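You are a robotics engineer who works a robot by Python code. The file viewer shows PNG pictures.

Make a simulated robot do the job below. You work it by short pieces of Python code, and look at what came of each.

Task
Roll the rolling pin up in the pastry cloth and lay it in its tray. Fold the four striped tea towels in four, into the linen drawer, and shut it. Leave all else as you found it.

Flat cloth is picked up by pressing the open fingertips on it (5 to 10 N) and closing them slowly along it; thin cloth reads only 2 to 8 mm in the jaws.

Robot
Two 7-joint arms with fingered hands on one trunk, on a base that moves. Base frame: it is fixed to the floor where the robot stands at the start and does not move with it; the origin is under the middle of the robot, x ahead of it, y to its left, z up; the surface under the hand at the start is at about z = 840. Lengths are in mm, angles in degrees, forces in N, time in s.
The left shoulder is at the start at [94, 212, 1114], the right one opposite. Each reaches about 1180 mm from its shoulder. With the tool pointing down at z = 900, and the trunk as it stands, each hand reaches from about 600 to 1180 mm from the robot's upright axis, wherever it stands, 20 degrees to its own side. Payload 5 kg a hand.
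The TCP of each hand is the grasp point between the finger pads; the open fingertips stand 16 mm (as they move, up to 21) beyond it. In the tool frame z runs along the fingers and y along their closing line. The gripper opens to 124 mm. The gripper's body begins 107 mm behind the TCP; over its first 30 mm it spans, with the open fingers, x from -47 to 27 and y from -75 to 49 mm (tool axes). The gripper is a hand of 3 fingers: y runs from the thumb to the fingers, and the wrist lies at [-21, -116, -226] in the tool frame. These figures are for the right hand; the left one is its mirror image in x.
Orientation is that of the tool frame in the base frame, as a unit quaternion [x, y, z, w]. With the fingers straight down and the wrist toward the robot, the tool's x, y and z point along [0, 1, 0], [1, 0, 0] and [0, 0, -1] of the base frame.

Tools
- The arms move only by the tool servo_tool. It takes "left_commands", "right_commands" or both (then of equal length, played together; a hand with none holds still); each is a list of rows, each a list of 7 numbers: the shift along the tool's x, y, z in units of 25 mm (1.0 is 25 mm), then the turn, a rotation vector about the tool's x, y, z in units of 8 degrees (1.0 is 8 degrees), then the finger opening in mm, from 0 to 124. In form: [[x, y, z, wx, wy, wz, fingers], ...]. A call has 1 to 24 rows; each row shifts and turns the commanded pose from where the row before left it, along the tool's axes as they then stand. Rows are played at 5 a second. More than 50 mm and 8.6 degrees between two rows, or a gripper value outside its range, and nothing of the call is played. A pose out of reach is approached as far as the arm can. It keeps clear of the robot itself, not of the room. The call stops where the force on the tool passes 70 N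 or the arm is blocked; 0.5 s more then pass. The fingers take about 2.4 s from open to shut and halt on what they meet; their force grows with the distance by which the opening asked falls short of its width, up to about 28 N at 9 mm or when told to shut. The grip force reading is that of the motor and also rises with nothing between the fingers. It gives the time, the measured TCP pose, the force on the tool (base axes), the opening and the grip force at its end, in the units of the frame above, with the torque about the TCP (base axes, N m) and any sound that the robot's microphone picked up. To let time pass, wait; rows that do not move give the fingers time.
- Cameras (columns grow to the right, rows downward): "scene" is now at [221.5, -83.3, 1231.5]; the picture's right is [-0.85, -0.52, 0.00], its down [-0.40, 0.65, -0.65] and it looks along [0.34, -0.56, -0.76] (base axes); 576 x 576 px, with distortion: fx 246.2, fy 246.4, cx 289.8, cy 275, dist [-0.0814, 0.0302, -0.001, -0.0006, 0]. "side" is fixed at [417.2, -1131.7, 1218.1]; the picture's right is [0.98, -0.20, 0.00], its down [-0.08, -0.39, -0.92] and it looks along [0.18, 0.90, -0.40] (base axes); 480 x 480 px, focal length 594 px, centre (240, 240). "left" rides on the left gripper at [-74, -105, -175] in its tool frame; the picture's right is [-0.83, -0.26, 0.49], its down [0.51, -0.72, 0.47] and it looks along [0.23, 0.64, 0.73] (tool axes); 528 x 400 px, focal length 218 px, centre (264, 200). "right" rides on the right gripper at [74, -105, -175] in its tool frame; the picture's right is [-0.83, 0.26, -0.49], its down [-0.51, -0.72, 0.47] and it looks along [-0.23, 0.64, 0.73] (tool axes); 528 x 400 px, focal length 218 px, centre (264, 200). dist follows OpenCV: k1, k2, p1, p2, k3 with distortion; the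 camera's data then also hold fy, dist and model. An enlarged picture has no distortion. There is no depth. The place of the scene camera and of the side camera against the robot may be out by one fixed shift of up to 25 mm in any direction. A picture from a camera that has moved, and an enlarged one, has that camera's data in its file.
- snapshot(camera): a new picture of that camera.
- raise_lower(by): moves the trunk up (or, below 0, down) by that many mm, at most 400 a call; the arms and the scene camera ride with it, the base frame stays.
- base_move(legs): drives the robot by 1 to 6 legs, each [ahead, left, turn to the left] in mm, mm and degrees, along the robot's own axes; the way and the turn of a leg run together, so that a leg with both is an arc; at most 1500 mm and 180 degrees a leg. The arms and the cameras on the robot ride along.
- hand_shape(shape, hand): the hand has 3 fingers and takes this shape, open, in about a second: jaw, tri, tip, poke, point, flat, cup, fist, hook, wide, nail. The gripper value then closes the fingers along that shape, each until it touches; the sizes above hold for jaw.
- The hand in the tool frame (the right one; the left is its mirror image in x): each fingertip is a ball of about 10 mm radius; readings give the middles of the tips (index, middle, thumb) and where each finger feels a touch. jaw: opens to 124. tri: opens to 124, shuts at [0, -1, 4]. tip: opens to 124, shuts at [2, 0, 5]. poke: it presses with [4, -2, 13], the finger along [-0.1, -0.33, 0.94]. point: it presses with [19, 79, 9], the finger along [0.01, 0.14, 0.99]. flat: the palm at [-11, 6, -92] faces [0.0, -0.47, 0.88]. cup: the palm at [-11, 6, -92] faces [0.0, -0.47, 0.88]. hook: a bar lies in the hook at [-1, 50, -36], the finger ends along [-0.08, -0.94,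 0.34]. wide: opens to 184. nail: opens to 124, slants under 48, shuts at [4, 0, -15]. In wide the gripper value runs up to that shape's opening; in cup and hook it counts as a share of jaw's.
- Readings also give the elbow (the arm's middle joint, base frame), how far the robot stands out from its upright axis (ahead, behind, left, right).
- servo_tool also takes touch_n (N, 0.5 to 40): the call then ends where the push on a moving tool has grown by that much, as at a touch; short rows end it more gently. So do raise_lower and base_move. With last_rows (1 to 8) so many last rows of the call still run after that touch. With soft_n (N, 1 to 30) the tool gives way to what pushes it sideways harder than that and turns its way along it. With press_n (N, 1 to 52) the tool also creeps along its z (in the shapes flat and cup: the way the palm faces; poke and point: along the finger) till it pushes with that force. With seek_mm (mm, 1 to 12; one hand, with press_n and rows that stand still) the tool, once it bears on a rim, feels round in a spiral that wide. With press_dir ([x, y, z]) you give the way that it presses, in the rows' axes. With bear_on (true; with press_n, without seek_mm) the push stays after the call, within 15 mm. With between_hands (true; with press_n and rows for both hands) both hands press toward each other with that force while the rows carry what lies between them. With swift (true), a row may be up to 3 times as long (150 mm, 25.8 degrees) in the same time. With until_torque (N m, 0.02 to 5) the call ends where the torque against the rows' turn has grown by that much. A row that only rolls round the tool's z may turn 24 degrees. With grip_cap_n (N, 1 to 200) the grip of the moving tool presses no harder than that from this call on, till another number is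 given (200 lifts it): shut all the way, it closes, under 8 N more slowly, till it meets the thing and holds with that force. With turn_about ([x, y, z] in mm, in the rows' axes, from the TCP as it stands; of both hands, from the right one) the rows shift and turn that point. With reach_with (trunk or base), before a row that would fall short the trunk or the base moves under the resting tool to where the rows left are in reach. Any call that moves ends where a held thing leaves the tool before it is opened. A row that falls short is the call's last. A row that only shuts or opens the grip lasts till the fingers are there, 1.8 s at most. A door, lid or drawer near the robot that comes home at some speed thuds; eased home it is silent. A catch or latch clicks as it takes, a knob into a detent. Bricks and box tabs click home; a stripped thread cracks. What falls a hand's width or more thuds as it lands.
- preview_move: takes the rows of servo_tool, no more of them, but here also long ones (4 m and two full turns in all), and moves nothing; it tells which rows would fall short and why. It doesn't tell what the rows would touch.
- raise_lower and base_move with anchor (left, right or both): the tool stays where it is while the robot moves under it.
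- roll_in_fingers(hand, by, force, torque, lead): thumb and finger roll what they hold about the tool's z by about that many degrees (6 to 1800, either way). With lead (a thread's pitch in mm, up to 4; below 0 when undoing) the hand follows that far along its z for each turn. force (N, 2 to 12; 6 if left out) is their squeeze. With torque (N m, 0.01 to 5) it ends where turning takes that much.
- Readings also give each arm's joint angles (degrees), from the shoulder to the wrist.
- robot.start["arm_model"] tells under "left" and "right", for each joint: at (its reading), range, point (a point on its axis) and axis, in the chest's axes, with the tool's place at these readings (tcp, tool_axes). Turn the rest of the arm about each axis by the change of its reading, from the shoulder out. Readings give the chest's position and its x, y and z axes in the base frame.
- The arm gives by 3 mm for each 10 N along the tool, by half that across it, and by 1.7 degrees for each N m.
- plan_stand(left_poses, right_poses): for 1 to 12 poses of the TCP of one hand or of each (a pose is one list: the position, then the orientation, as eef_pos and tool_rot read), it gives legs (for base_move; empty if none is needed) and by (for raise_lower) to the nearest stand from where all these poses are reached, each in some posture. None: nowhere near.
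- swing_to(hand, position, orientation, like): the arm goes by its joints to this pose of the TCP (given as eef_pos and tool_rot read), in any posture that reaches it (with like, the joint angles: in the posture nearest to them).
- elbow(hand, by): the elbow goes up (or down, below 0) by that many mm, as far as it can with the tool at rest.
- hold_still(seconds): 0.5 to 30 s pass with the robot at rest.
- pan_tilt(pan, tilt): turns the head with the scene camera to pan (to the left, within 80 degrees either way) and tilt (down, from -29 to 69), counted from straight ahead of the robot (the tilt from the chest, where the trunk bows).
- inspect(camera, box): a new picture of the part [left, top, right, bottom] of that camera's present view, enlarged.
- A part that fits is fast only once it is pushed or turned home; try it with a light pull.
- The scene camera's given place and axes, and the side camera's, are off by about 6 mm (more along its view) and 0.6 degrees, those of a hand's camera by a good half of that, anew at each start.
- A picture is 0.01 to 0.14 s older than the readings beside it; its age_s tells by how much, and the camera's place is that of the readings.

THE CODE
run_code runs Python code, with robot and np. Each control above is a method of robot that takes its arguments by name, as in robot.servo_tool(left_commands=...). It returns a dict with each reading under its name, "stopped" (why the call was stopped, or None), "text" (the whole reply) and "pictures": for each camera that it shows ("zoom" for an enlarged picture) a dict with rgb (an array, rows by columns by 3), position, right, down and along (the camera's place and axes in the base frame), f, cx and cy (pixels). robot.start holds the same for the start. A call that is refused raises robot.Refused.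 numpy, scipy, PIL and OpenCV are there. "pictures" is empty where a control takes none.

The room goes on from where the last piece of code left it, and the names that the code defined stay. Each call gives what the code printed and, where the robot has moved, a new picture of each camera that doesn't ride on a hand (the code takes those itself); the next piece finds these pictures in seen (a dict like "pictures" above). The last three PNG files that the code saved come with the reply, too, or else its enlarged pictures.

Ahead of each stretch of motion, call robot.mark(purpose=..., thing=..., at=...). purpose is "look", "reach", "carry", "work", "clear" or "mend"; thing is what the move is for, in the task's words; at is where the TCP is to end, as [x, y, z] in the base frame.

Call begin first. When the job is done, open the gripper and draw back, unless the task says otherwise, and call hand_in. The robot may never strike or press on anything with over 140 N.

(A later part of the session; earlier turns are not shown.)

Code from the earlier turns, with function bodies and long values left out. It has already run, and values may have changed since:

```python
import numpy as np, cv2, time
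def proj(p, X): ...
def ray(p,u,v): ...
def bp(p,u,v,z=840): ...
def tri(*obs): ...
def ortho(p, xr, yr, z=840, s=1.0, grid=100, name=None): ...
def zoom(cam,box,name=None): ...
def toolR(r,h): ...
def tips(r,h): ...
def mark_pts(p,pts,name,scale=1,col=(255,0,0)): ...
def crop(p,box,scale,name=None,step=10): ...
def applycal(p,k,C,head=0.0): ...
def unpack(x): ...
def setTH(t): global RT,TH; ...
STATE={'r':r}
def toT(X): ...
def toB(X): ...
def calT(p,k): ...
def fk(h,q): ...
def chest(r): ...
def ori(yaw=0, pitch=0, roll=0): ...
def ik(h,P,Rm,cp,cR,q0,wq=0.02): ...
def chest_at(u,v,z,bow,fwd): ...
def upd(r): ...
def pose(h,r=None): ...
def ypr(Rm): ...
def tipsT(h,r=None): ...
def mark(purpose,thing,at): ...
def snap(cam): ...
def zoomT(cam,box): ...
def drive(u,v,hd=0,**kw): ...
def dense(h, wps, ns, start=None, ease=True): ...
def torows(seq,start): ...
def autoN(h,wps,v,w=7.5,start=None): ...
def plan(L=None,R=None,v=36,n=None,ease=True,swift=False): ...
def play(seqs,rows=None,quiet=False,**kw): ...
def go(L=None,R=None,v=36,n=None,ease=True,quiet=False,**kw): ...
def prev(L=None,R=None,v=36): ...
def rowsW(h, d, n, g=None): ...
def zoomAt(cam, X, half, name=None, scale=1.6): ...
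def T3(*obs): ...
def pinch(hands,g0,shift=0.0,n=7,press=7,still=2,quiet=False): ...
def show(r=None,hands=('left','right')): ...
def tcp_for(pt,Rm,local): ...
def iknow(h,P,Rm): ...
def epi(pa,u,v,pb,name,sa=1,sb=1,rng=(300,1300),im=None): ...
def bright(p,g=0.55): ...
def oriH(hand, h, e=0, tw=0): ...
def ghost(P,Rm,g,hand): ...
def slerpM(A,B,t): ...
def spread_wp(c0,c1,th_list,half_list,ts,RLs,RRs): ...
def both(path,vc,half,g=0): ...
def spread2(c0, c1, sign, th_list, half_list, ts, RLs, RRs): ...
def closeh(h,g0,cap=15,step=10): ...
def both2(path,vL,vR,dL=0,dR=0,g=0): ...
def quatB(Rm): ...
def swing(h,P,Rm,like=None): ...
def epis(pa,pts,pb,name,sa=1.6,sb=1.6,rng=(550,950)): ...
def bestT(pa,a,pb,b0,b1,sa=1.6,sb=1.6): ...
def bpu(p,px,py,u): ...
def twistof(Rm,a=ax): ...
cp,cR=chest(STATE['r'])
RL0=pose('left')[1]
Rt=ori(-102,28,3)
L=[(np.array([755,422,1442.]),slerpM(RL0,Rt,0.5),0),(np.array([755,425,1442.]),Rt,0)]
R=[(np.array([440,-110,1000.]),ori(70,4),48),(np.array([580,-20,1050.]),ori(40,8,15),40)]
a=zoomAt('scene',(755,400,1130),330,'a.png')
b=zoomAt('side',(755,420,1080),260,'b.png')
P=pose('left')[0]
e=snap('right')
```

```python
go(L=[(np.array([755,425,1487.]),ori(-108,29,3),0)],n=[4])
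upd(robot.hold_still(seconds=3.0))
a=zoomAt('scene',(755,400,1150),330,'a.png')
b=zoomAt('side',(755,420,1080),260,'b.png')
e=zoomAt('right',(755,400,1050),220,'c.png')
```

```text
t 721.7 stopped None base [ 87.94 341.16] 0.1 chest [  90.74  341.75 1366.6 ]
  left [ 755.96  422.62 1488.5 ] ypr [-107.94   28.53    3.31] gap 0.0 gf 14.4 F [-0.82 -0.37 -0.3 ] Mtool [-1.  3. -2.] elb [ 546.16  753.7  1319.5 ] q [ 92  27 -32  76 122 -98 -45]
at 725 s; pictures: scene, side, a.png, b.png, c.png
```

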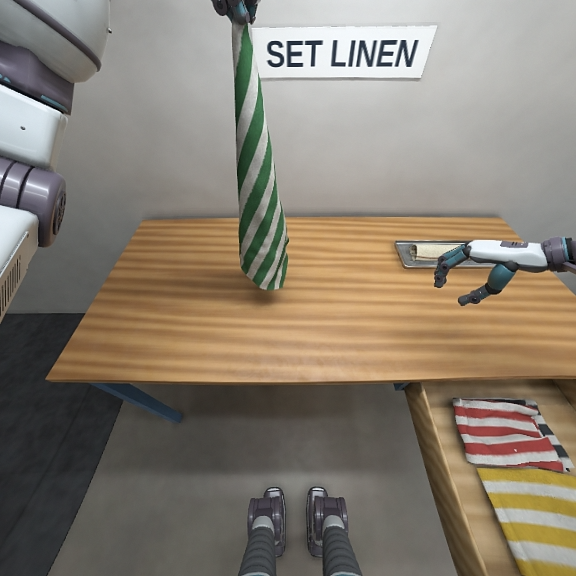

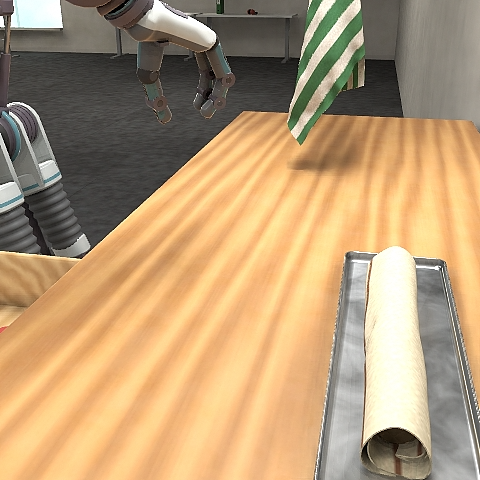

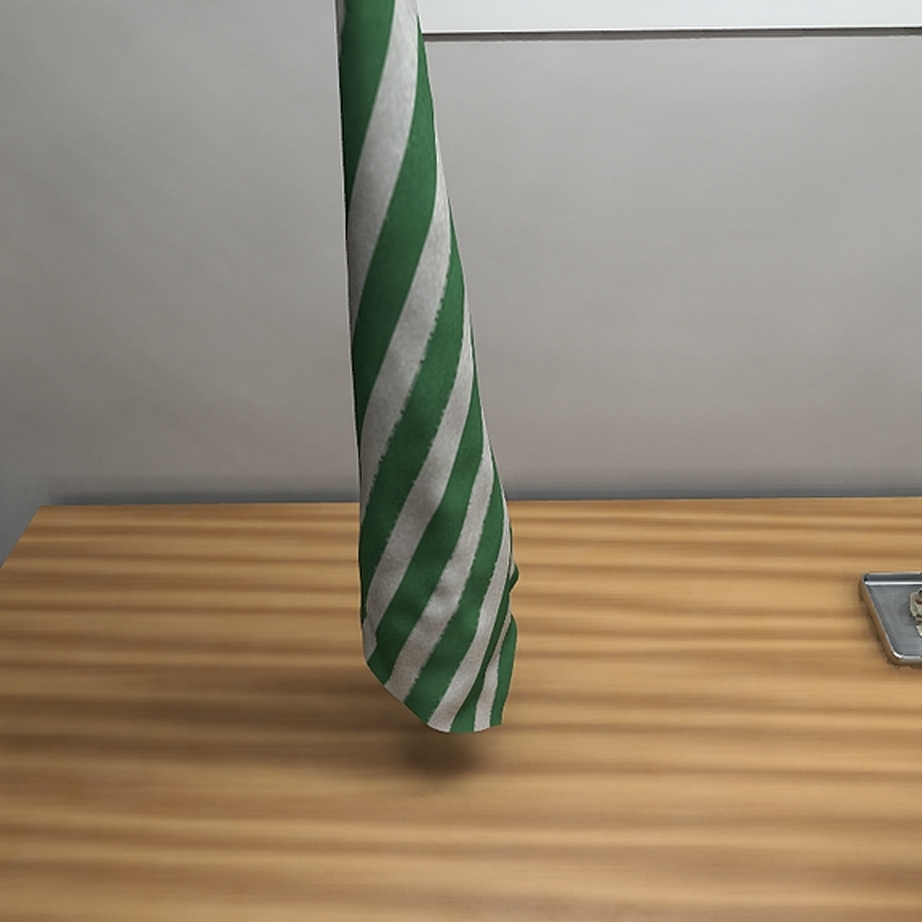

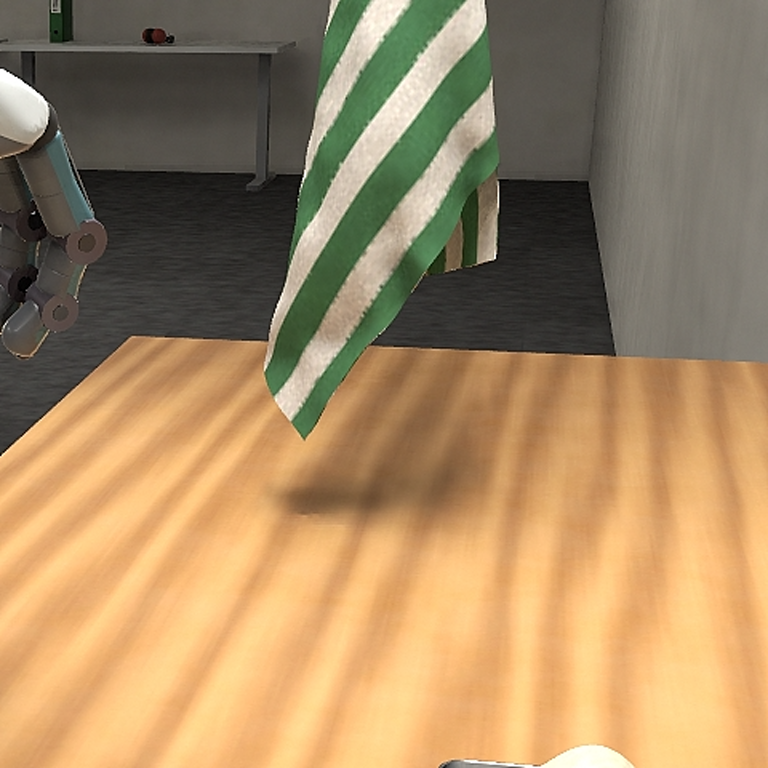

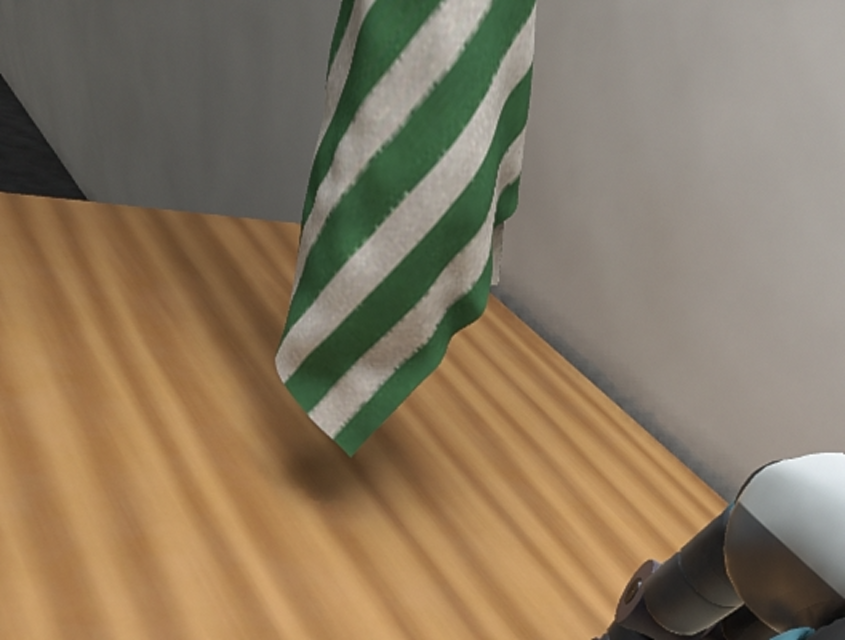

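```python
print(T3((e,1.6,498,285),(b,1.6,496,260)))
print(T3((e,1.6,352,456),(b,1.6,305,440)))
qn=np.array(STATE['r']['left_joint angles'])
for P in [(755,420,1480),(700,340,1480),(640,300,1480),(700,250,1480)]:
  for y in (-135,-150,-165):
    for p,rl in ((25,0),(25,20),(10,25),(35,30)):
        Rm=ori(y,p,rl); q,err,pts=ik('left',np.array(P,float),Rm,cp,cR,qn)
        if err<1: print(P,y,p,rl,'twist %.0f swing %.0f'%twistof(Rm,np.array([0.26,0,0.966])),np.round(q),np.round(pts[3]))
```

```text
(array([ 833.3 ,  414.45, 1021.26]), array([0.7, 0.7]))
(array([711.33, 388.37, 896.41]), array([0.6, 0.6]))
(755, 420, 1480) -135 25 0 twist -132 swing 29 [ 107.   23.  -60.   56.  146. -115.  -68.] [ 559.  714. 1426.]
(755, 420, 1480) -135 25 20 twist -127 swing 42 [  92.   22.  -30.   71.  125. -108.  -66.] [ 560.  719. 1321.]
(755, 420, 1480) -135 10 25 twist -131 swing 41 [  95.   25.  -33.   78.  117. -108.  -72.] [ 555.  736. 1342.]
(755, 420, 1480) -135 35 30 twist -120 swing 55 [ 84.  24. -23.  77. 127. -98. -66.] [ 545.  735. 1265.]
(755, 420, 1480) -150 25 20 twist -142 swing 42 [ 100.   23.  -46.   61.  140. -115.  -80.] [ 562.  716. 1380.]
(755, 420, 1480) -150 10 25 twist -146 swing 41 [  99.   23.  -40.   69.  126. -115.  -84.] [ 561.  722. 1373.]
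(755, 420, 1480) -150 35 30 twist -135 swing 55 [  88.   18.  -24.   66.  133. -112.  -72.] [ 566.  689. 1293.]
(755, 420, 1480) -165 10 25 twist -161 swing 41 [ 116.   27.  -76.   61.  151. -115. -109.] [ 536.  740. 1486.]
(700, 340, 1480) -135 25 0 twist -132 swing 29 [  95.   14.  -36.   69.  131. -113.  -51.] [ 581.  649. 1340.]
(700, 340, 1480) -135 25 20 twist -127 swing 42 [  89.   20.  -31.   83.  125. -100.  -58.] [ 564.  699. 1299.]
(700, 340, 1480) -135 10 25 twist -131 swing 41 [  93.   22.  -34.   88.  117. -101.  -63.] [ 563.  712. 1330.]
(700, 340, 1480) -135 35 30 twist -120 swing 55 [ 82.  21. -25.  89. 125. -89. -60.] [ 547.  713. 1242.]
(700, 340, 1480) -150 25 0 twist -147 swing 29 [ 111.   18.  -70.   61.  156. -115.  -74.] [ 567.  673. 1454.]
(700, 340, 1480) -150 25 20 twist -142 swing 42 [  92.   14.  -31.   73.  130. -112.  -66.] [ 578.  654. 1315.]
(700, 340, 1480) -150 10 25 twist -146 swing 41 [  94.   17.  -33.   80.  122. -111.  -73.] [ 575.  675. 1336.]
(700, 340, 1480) -150 35 30 twist -135 swing 55 [  85.   16.  -25.   78.  132. -102.  -66.] [ 566.  669. 1262.]
(700, 340, 1480) -165 25 20 twist -157 swing 42 [ 104.   18.  -56.   64.  151. -115.  -85.] [ 573.  677. 1403.]
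(700, 340, 1480) -165 10 25 twist -161 swing 41 [ 101.   18.  -46.   73.  135. -115.  -87.] [ 574.  680. 1386.]
(700, 340, 1480) -165 35 30 twist -150 swing 55 [  88.   10.  -26.   68.  138. -115.  -70.] [ 580.  620. 1286.]
(640, 300, 1480) -135 25 0 twist -132 swing 29 [  92.   14.  -37.   81.  132. -106.  -44.] [ 580.  650. 1320.]
(640, 300, 1480) -135 25 20 twist -127 swing 42 [ 88.  19. -32.  93. 124. -94. -52.] [ 563.  695. 1284.]
(640, 300, 1480) -135 10 25 twist -131 swing 41 [ 92.  21. -35.  97. 116. -96. -55.] [ 565.  704. 1322.]
(640, 300, 1480) -135 35 30 twist -120 swing 55 [ 79.  21. -26.  99. 123. -83. -53.] [ 544.  708. 1225.]
(640, 300, 1480) -150 25 0 twist -147 swing 29 [  96.   11.  -42.   73.  140. -115.  -53.] [ 586.  620. 1347.]
(640, 300, 1480) -150 25 20 twist -142 swing 42 [  89.   14.  -32.   85.  131. -104.  -60.] [ 576.  651. 1294.]
(640, 300, 1480) -150 10 25 twist -146 swing 41 [  93.   16.  -34.   90.  123. -105.  -65.] [ 576.  668. 1323.]
(640, 300, 1480) -150 35 30 twist -135 swing 55 [ 82.  15. -26.  90. 131. -95. -61.] [ 561.  665. 1238.]
(640, 300, 1480) -165 25 20 twist -157 swing 42 [  92.    9.  -33.   76.  138. -115.  -66.] [ 585.  612. 1313.]
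(640, 300, 1480) -165 10 25 twist -161 swing 41 [  93.   11.  -33.   83.  129. -115.  -74.] [ 584.  629. 1329.]
(640, 300, 1480) -165 35 30 twist -150 swing 55 [  84.   10.  -27.   80.  138. -107.  -65.] [ 575.  617. 1256.]
(700, 250, 1480) -135 25 0 twist -132 swing 29 [  97.    7.  -39.   66.  127. -109.  -52.] [ 590.  589. 1353.]
(700, 250, 1480) -135 25 20 twist -127 swing 42 [ 91.  13. -35.  81. 121. -95. -58.] [ 580.  644. 1310.]
(700, 250, 1480) -135 10 25 twist -131 swing 41 [ 95.  15. -39.  85. 113. -96. -61.] [ 580.  655. 1344.]
(700, 250, 1480) -135 35 30 twist -120 swing 55 [ 83.  15. -29.  88. 120. -84. -59.] [ 565.  662. 1250.]
(700, 250, 1480) -150 25 0 twist -147 swing 29 [ 107.    7.  -59.   55.  146. -115.  -69.] [ 586.  585. 1428.]
(700, 250, 1480) -150 25 20 twist -142 swing 42 [  93.    8.  -34.   70.  126. -107.  -67.] [ 588.  598. 1327.]
(700, 250, 1480) -150 10 25 twist -146 swing 41 [  96.   10.  -37.   77.  119. -106.  -73.] [ 587.  619. 1350.]
(700, 250, 1480) -150 35 30 twist -135 swing 55 [ 86.  10. -29.  77. 128. -97. -67.] [ 578.  617. 1270.]
(700, 250, 1480) -165 25 20 twist -157 swing 42 [ 101.    7.  -46.   60.  140. -115.  -80.] [ 590.  586. 1382.]
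(700, 250, 1480) -165 10 25 twist -161 swing 41 [  99.    7.  -40.   69.  126. -115.  -84.] [ 590.  592. 1374.]
(700, 250, 1480) -165 35 30 twist -150 swing 55 [  90.    4.  -29.   65.  134. -111.  -73.] [ 587.  566. 1298.]
at 725 s; pictures: none, as the robot has not moved
```

```python
RL0=pose('left')[1]; RR0=pose('right')[1]
Rt=ori(-157,22,16); Rw=oriH('right',108,-8)
L=[(np.array([722,392,1484.]),slerpM(RL0,Rt,0.5),0),(np.array([685,360,1478.]),Rt,0)]
R=[(np.array([670,40,1045.]),slerpM(RR0,Rw,0.5),38),(np.array([760,130,1020.]),Rw,36)]
prev(L=L,R=R)
q=np.array(STATE['r']['right_joint angles']); P0=pose('right')[0]
for t in np.linspace(0.1,1,10):
    q,err,pts=ik('right',P0+(R[1][0]-P0)*t,slerpM(RR0,Rw,t),cp,cR,q); print(np.round(q),round(err,1),np.round(pts[3]))
```

```text
every row is in reach
[ 87.  89. -93. 116. 123. -37. -28.] 0.0 [ 159. -347. 1349.]
[ 86.  85. -93. 112. 131. -38. -29.] 0.0 [ 185. -344. 1341.]
[ 84.  82. -92. 108. 138. -38. -31.] 0.0 [ 209. -339. 1332.]
[ 82.  79. -92. 105. 146. -39. -32.] 0.0 [ 233. -332. 1320.]
[ 80.  76. -91. 101. 153. -40. -33.] 0.0 [ 255. -325. 1307.]
[ 77.  72. -89.  97. 159. -41. -34.] 0.0 [ 276. -315. 1291.]
[ 74.  69. -86.  93. 164. -43. -33.] 0.0 [ 294. -304. 1271.]
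[ 65.  66. -77.  90. 164. -45. -29.] 0.0 [ 304. -291. 1235.]
[ 59.  62. -69.  86. 164. -46. -25.] 0.0 [ 312. -275. 1200.]
[ 54.  57. -63.  83. 164. -48. -21.] 0.0 [ 320. -255. 1166.]
at 725 s; pictures: scene, side
```

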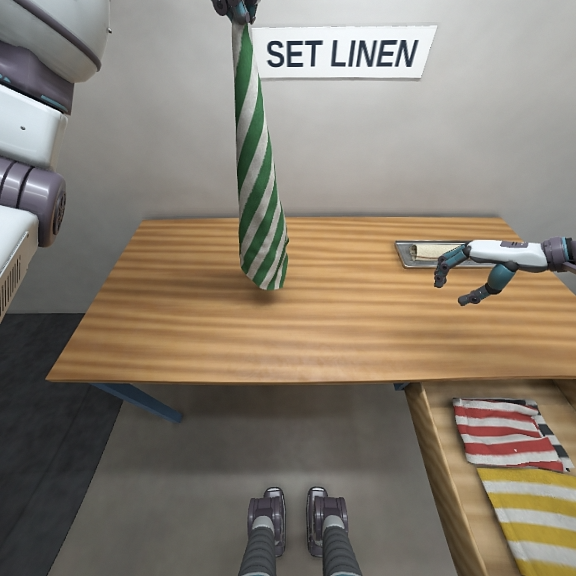

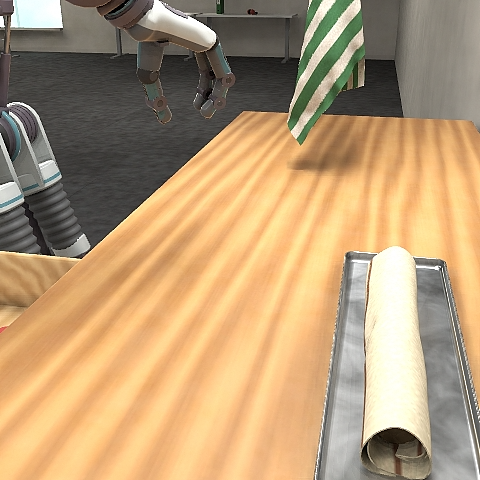

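```python
mark('reach','second corner of the green striped tea towel',(730,300,1030))
go(L=L,R=R,n=[8,8])
upd(robot.hold_still(seconds=3.0))
a=zoomAt('scene',(690,320,1100),260,'a.png')
b=zoomAt('side',(700,330,1050),200,'b.png')
e=snap('right'); mark_pts(e,[],'c.png',scale=1.8)
```

```text
t 729.3 stopped None base [ 87.94 341.16] 0.1 chest [  90.83  341.79 1366.7 ]
  left [ 685.97  362.23 1477.5 ] ypr [-157.4    22.36   15.85] gap 0.0 gf 15.1 F [0.5  0.11 0.  ] Mtool [-3. -2. -3.] elb [ 569.5   684.08 1363.5 ] q [  98   19  -44   71  141 -115  -73]
  right [ 758.59  129.55 1019.1 ] ypr [18.05  0.42 81.98] gap 36.4 gf 0.0 F [0.18 0.08 0.1 ] Mtool [-0. -2. -2.] elb [ 314.13 -250.71 1156.4 ] q [ 52  56 -59  83 161 -48 -19]
at 732 s; pictures: scene, side, a.png, b.png, c.png
```

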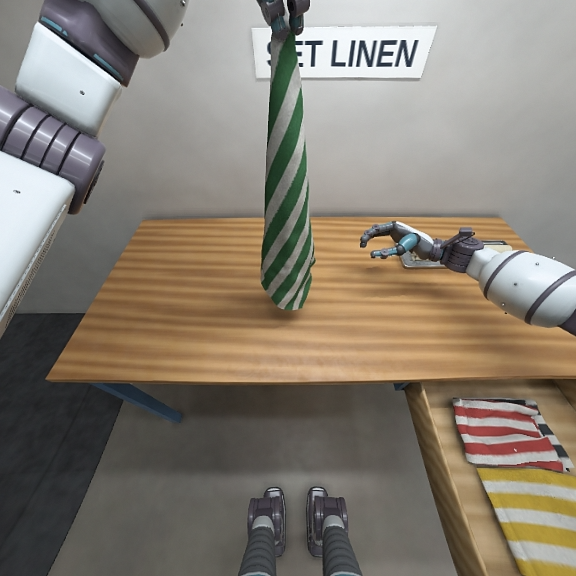

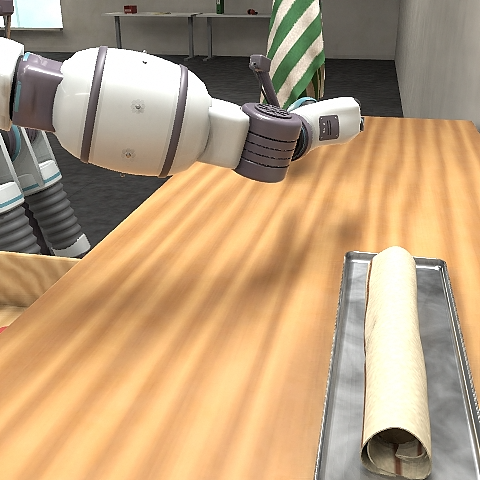

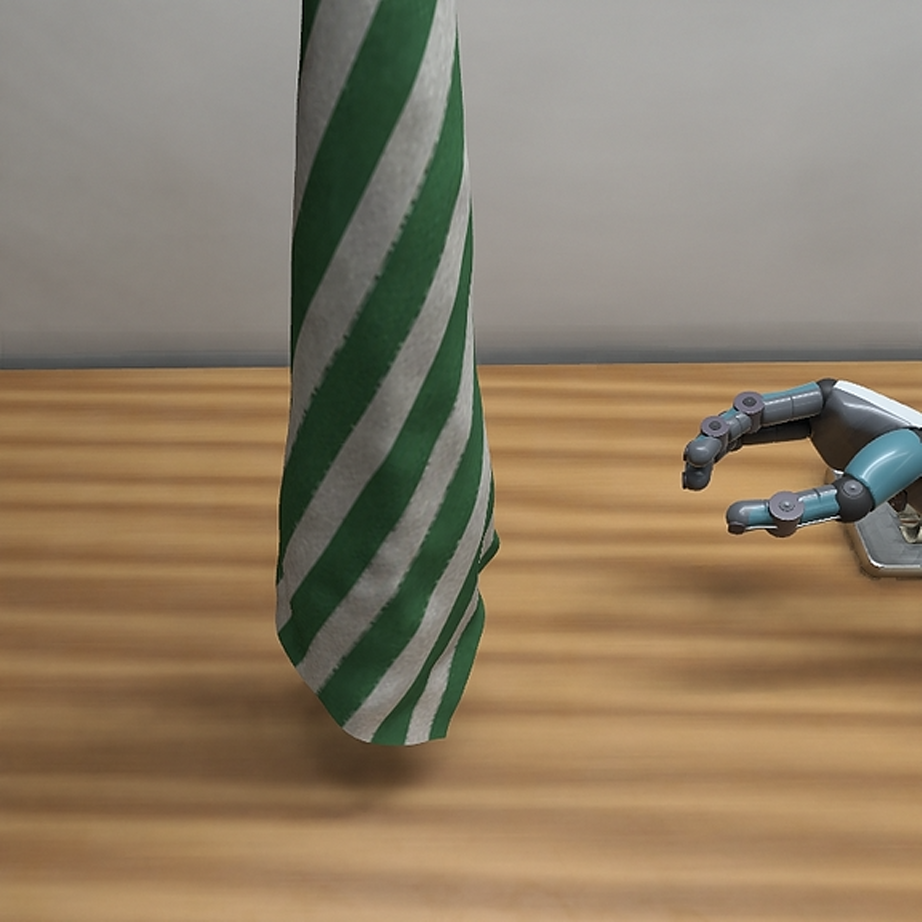

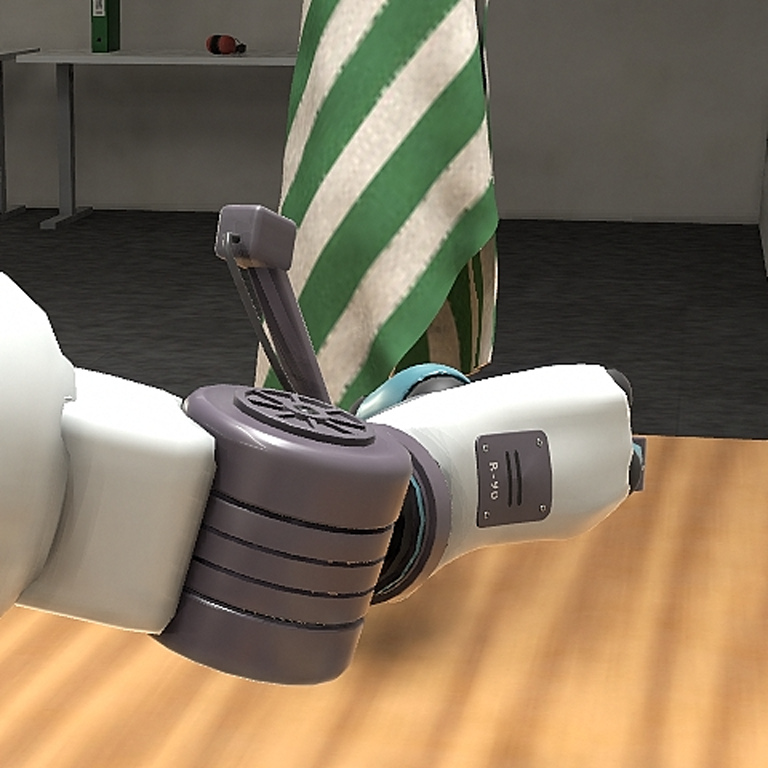

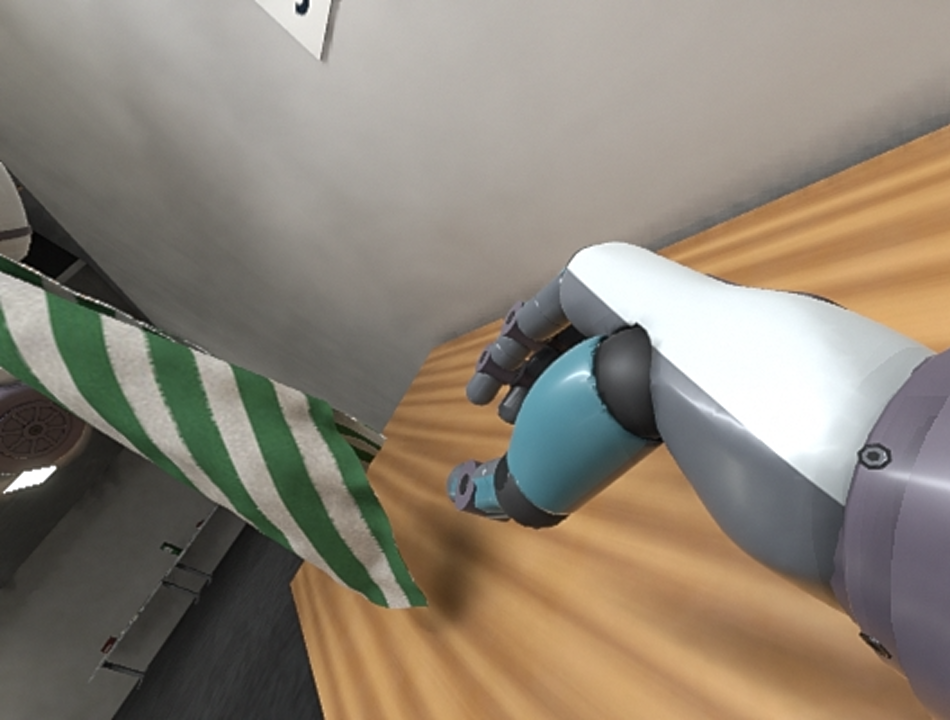

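```python
X0=np.array([755,330,1035.])
b=zoomAt('side',X0,70,'a.png')
e=zoomAt('right',X0,75,'b.png')
f=zoomAt('left',np.array([720,340,1100.]),200,'c.png')
```

```text
at 732 s; pictures: a.png, b.png, c.png
```

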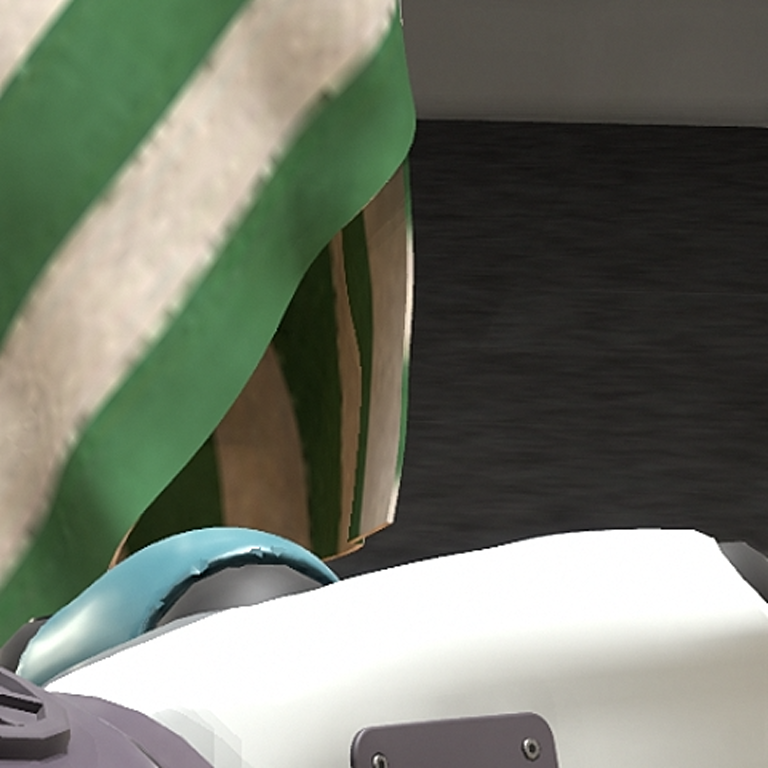

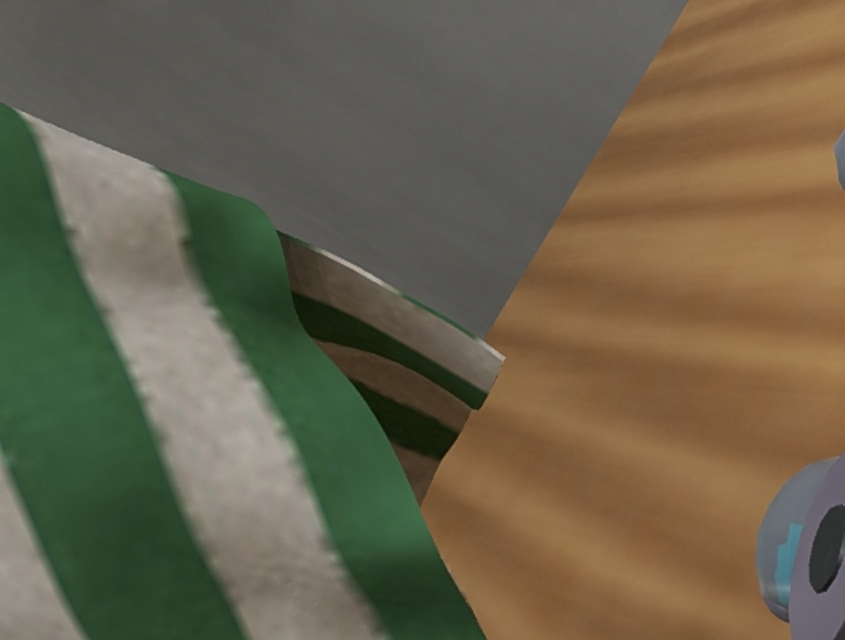

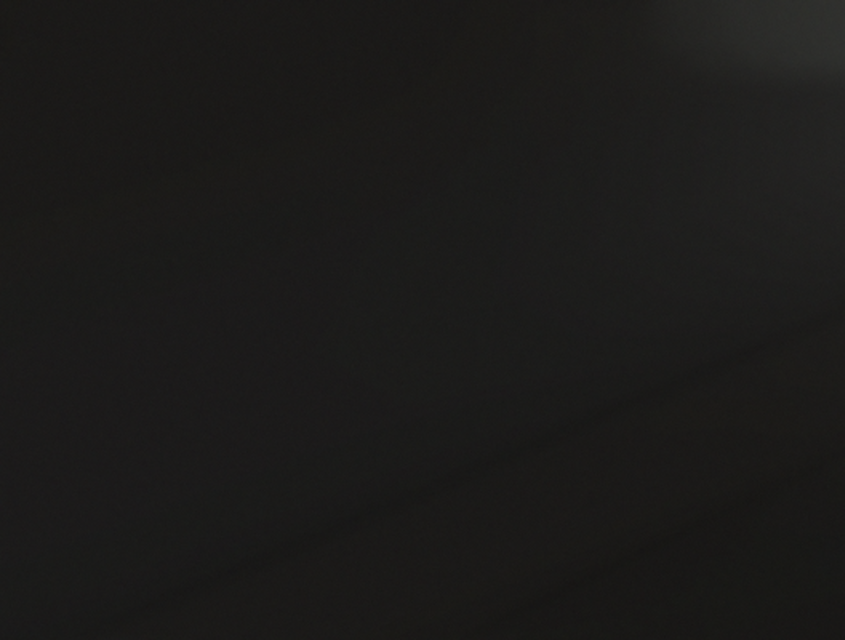

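```python
for nm,pa,pb in [('corner',(393,521),(505,358)),('w/g',(361,537),(486,395)),('edge',(408,350),(400,293)),('bulge',(415,135),(262,207)),('kink',(310,265),(300,322)),('g/w2',(310,560),(443,458))]:
    print(nm,T3((b,1.6,*pa),(e,1.6,*pb)))
print(e['position'],b['position'])
for v in (290,310,330,350,370):
    d=ray(e,505/1.6,358/1.6); X=e['position']+d*(v-e['position'][1])/d[1]; print(v,X,np.linalg.norm(X-pose('left')[0]))
print('before',np.linalg.norm(np.array([833.3,414.45,1021.26])-np.array([755.96,422.62,1488.5])))
print('scene bulge',[np.round(bpu(a,499/1.6,543/1.6,u)) for u in (720,740,760)])
```

```text
corner (array([ 757.47,  332.43, 1012.21]), array([1.8, 1.8]))
w/g (array([ 750.03,  353.87, 1005.5 ]), array([2., 2.]))
edge (array([ 758.07,  332.22, 1042.78]), array([1., 1.]))
bulge (array([ 757.6 ,  324.88, 1081.23]), array([0.4, 0.4]))
kink (array([ 740.25,  321.75, 1059.49]), array([1.6, 1.6]))
g/w2 (array([735.44, 412.39, 990.62]), array([2.5, 2.5]))
[ 706.21  -60.14 1119.38] [ 852.46 -856.61 1217.5 ]
290 [ 752.52  290.   1025.28] 462.87974133329266
310 [ 755.16  310.   1019.9 ] 465.85983413069425
330 [ 757.81  330.   1014.53] 469.74982080584243
350 [ 760.45  350.   1009.15] 474.5273250396706
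370 [ 763.1   370.   1003.78] 480.16585597356925
before 473.66807164933545
scene bulge [array([ 720.,  289., 1006.]), array([740., 286., 985.]), array([760., 283., 964.])]
at 732 s; pictures: none, as the robot has not moved
```

```python
e_prev=e; b_prev=b
Rg=oriH('right',108,-6)
Pg=np.array([754,353,1028.])
R=[(Pg-Rg[:,2]*68+np.array([6,0,-4]),Rg,32)]
prev(R=R)
go(R=R,n=[7])
e=zoomAt('right',np.array([757,335,1025.]),60,'b.png')
a=zoomAt('scene',(740,310,1020),100,'a.png')
print(tipsT('right'))
```

```text
every row is in reach
t 734.4 stopped None base [ 87.94 341.16] 0.1 chest [  90.27  341.33 1366.9 ]
  right [ 782.36  287.36 1032.1 ] ypr [17.91 -0.03 84.14] gap 32.0 gf 0.1 F [-0.19 -0.3   0.6 ] Mtool [ 0. -1.  1.] elb [ 350.32 -168.26 1076.4 ] q [ 48  42 -49  87 139 -39  -2]
[[ 805.5   301.3  1040.1 ]
 [ 806.4   298.45 1015.88]
 [ 755.02  282.85 1032.1 ]]
at 735 s; pictures: scene, side, b.png, a.png
```

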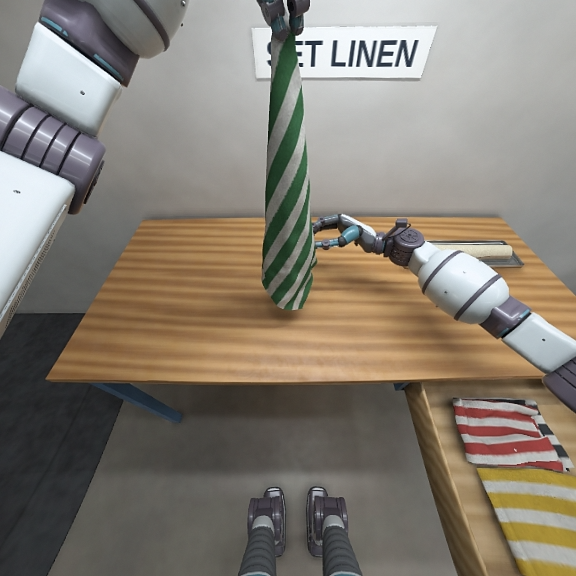

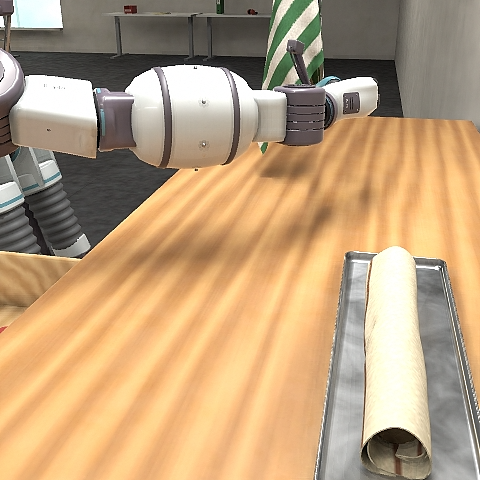

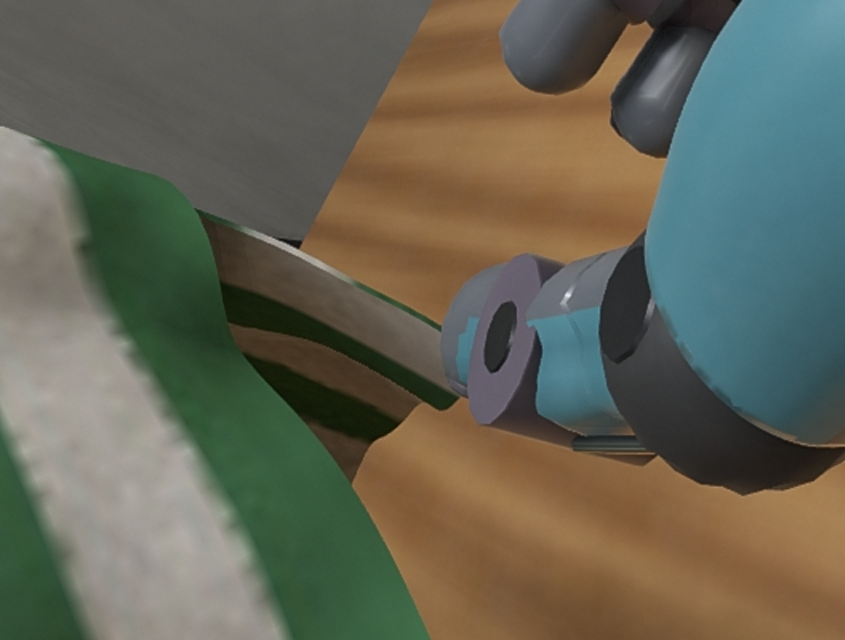

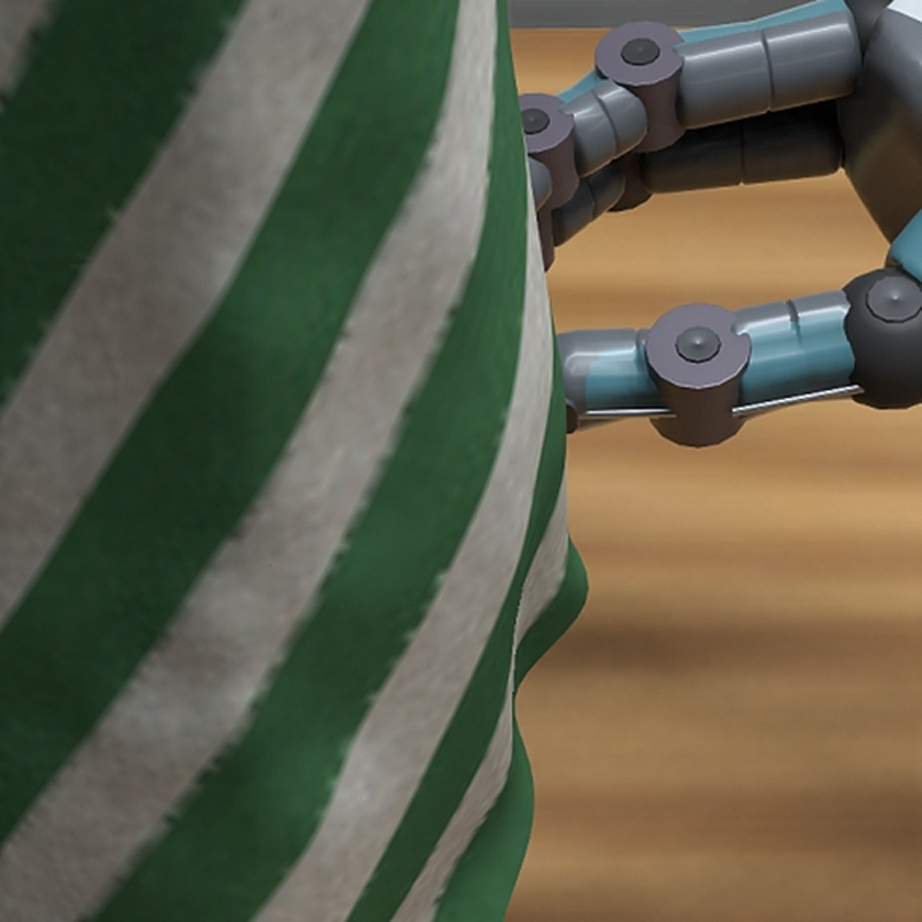

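```python
for nm,pa,pb,ps in [('edge',(400,293),(355,280),(408,350)),('gbot',(480,409),(442,410),(352,541)),('g/w2',(443,458),(372,440),(310,560)),('bulge',(262,207),(178,185),(415,135)),('kink',(300,322),(232,340),(310,265))]:
    print(nm,T3((e_prev,1.6,*pa),(e,1.6,*pb)),T3((e_prev,1.6,*pa),(e,1.6,*pb),(b_prev,1.6,*ps)))
print(e['position'])
```

```text
edge (array([ 756.38,  321.96, 1045.82]), array([0.5, 0.5])) (array([ 757.73,  332.19, 1042.61]), array([1.3, 0.7, 0.8]))
gbot (array([ 745.97,  345.42, 1009.27]), array([0.4, 0.4])) (array([ 747.09,  359.65, 1003.27]), array([2.1, 0.8, 1.5]))
g/w2 (array([736.03, 402.62, 995.5 ]), array([0.1, 0.1])) (array([735.72, 413.94, 990.39]), array([2.3, 0.7, 2.8]))
bulge (array([ 754.56,  309.47, 1083.35]), array([1., 1.])) (array([ 756.98,  327.32, 1080.64]), array([1.2, 1.5, 0.5]))
kink (array([ 738.38,  310.21, 1063.2 ]), array([1., 1.])) (array([ 739.49,  325.83, 1058.94]), array([1.9, 1.5, 1.6]))
[ 729.49   94.62 1126.59]
at 735 s; pictures: none, as the robot has not moved
```

```python
Pg=np.array([754,346,1029.])
go(R=[(Pg,Rg,32)],n=[6])
e=zoomAt('right',np.array([750,345,1030.]),60,'b.png')
a=zoomAt('scene',(700,330,1000),160,'a.png')
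print(tipsT('right'))
```

```text
t 736.6 stopped None base [ 87.94 341.16] 0.1 chest [  90.25  341.87 1367.1 ]
  right [ 753.99  346.65 1026.9 ] ypr [17.86 -0.08 84.08] gap 32.0 gf 0.0 F [ 0.51  0.34 -0.4 ] Mtool [ 2. -0. -0.] elb [ 355.92 -157.23 1064.8 ] q [ 47  40 -52  92 136 -32   1]
[[ 777.15  360.57 1034.87]
 [ 778.04  357.7  1010.65]
 [ 726.65  342.17 1026.92]]
at 737 s; pictures: scene, side, b.png, a.png
```

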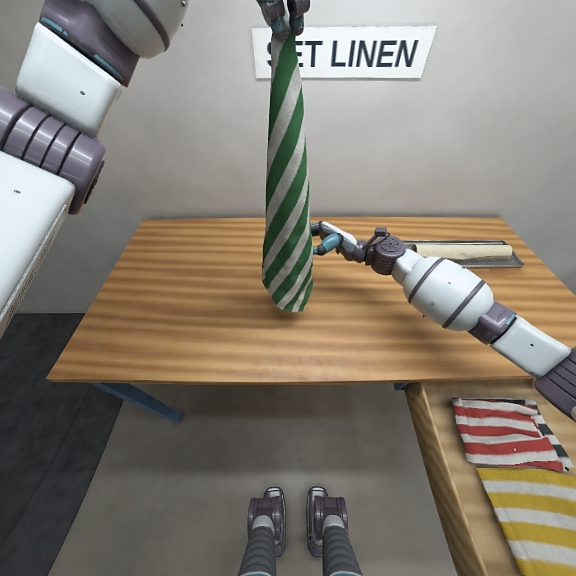

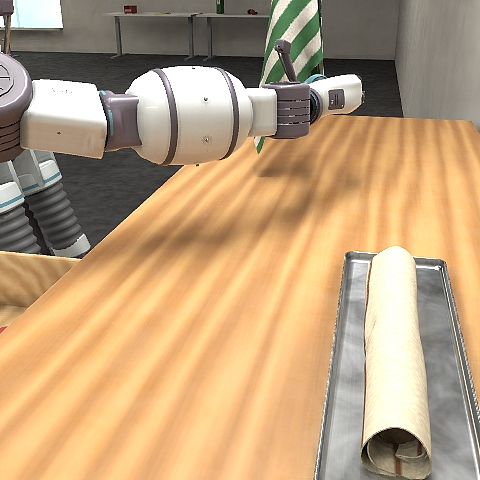

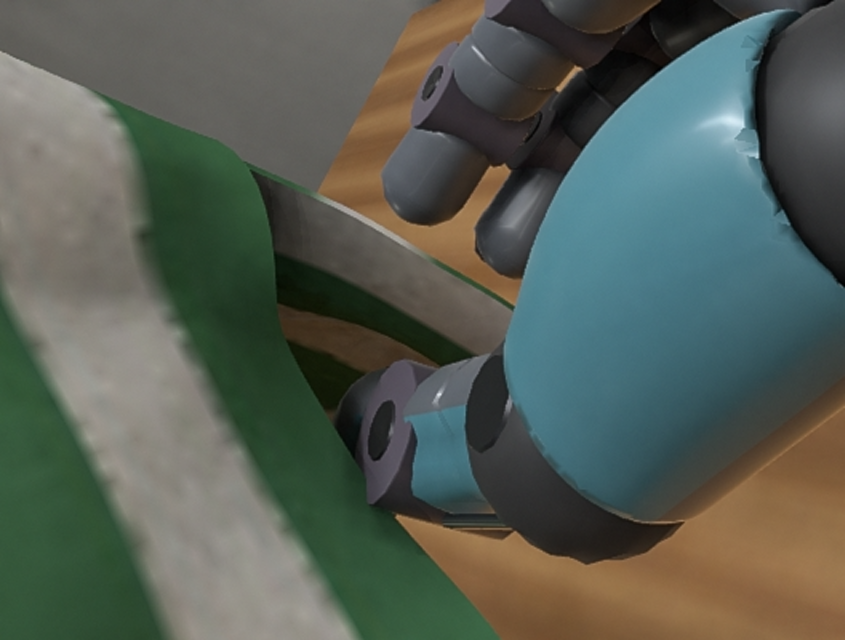

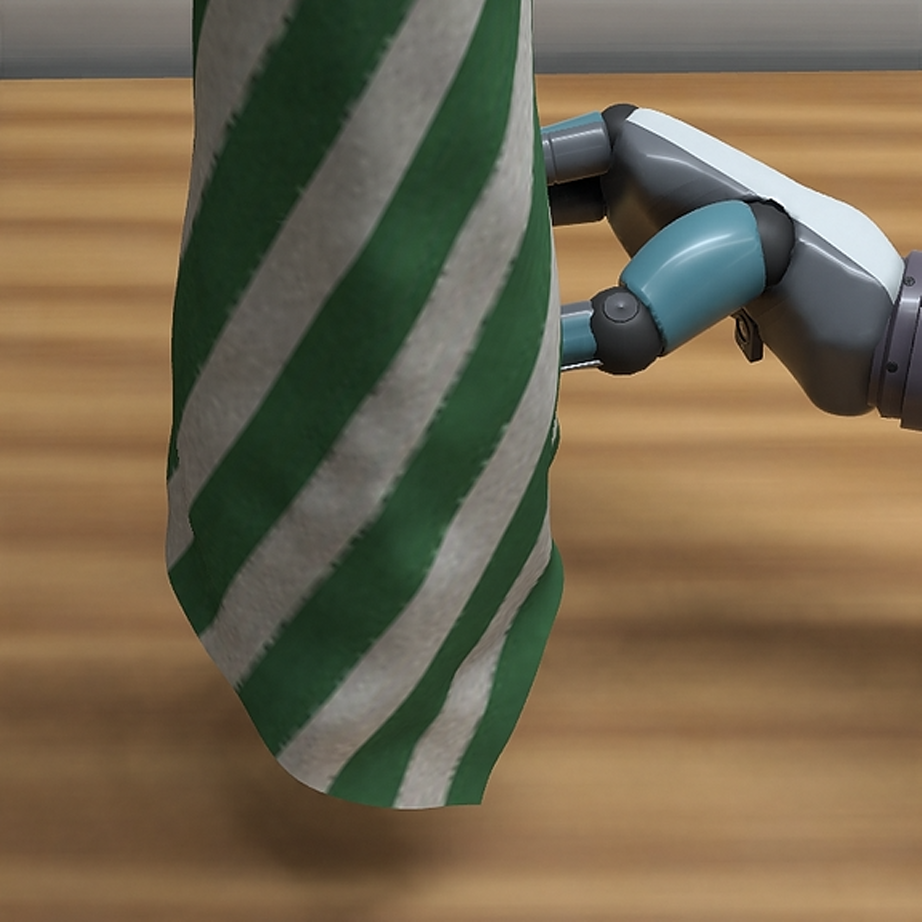

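```python
e=zoomAt('right',np.array([750,345,1030.]),45,None)
mark_pts(e,[np.array([757,328,1044.]),np.array([750,340,1044.]),pose('right')[0]],'b.png',scale=1.6)
b=zoomAt('side',np.array([755,330,1060.]),60,'a.png')
```

```text
at 738 s; pictures: b.png, a.png
```

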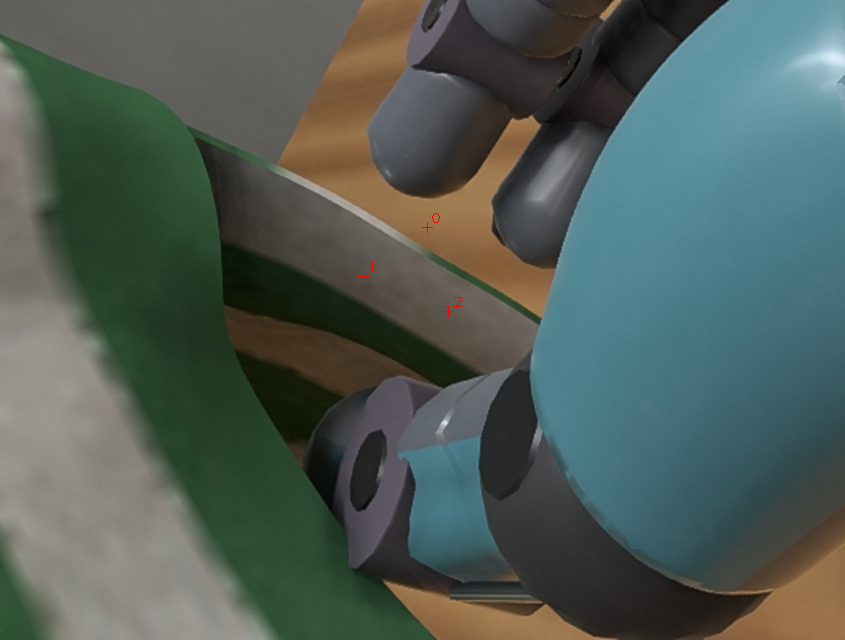

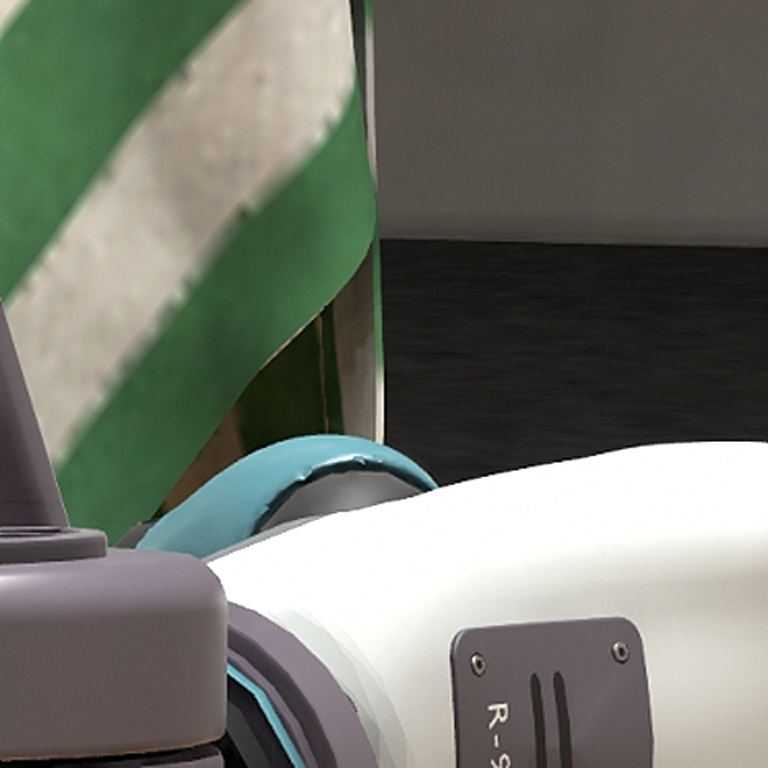

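```python
Pg=np.array([751,351,1029.])
go(R=[(Pg,Rg,24)],n=[2],quiet=True,grip_cap_n=15)
closeh('right',24)
e=zoomAt('right',np.array([750,345,1035.]),60,'b.png')
```

```text
t 741.1 stopped None base [ 87.94 341.16] 0.1 chest [  90.34  341.68 1367.1 ]
  right [ 750.42  351.73 1030.  ] ypr [17.91 -0.03 84.14] gap 0.0 gf 15.0 F [0.63 0.06 0.7 ] Mtool [ 1. -0.  1.] elb [ 357.33 -159.66 1067.1 ] q [ 47  40 -53  93 135 -31   1]
    left_mean force [0.04, 0.05, -0.58]
    right_mean force [-0.07, -0.1, 0.12]
[[8.5, 7.9, 6.0], [-15.8, 4.9, 5.6], [1.2, -10.4, 4.8]]
at 741 s; pictures: scene, side, b.png
```

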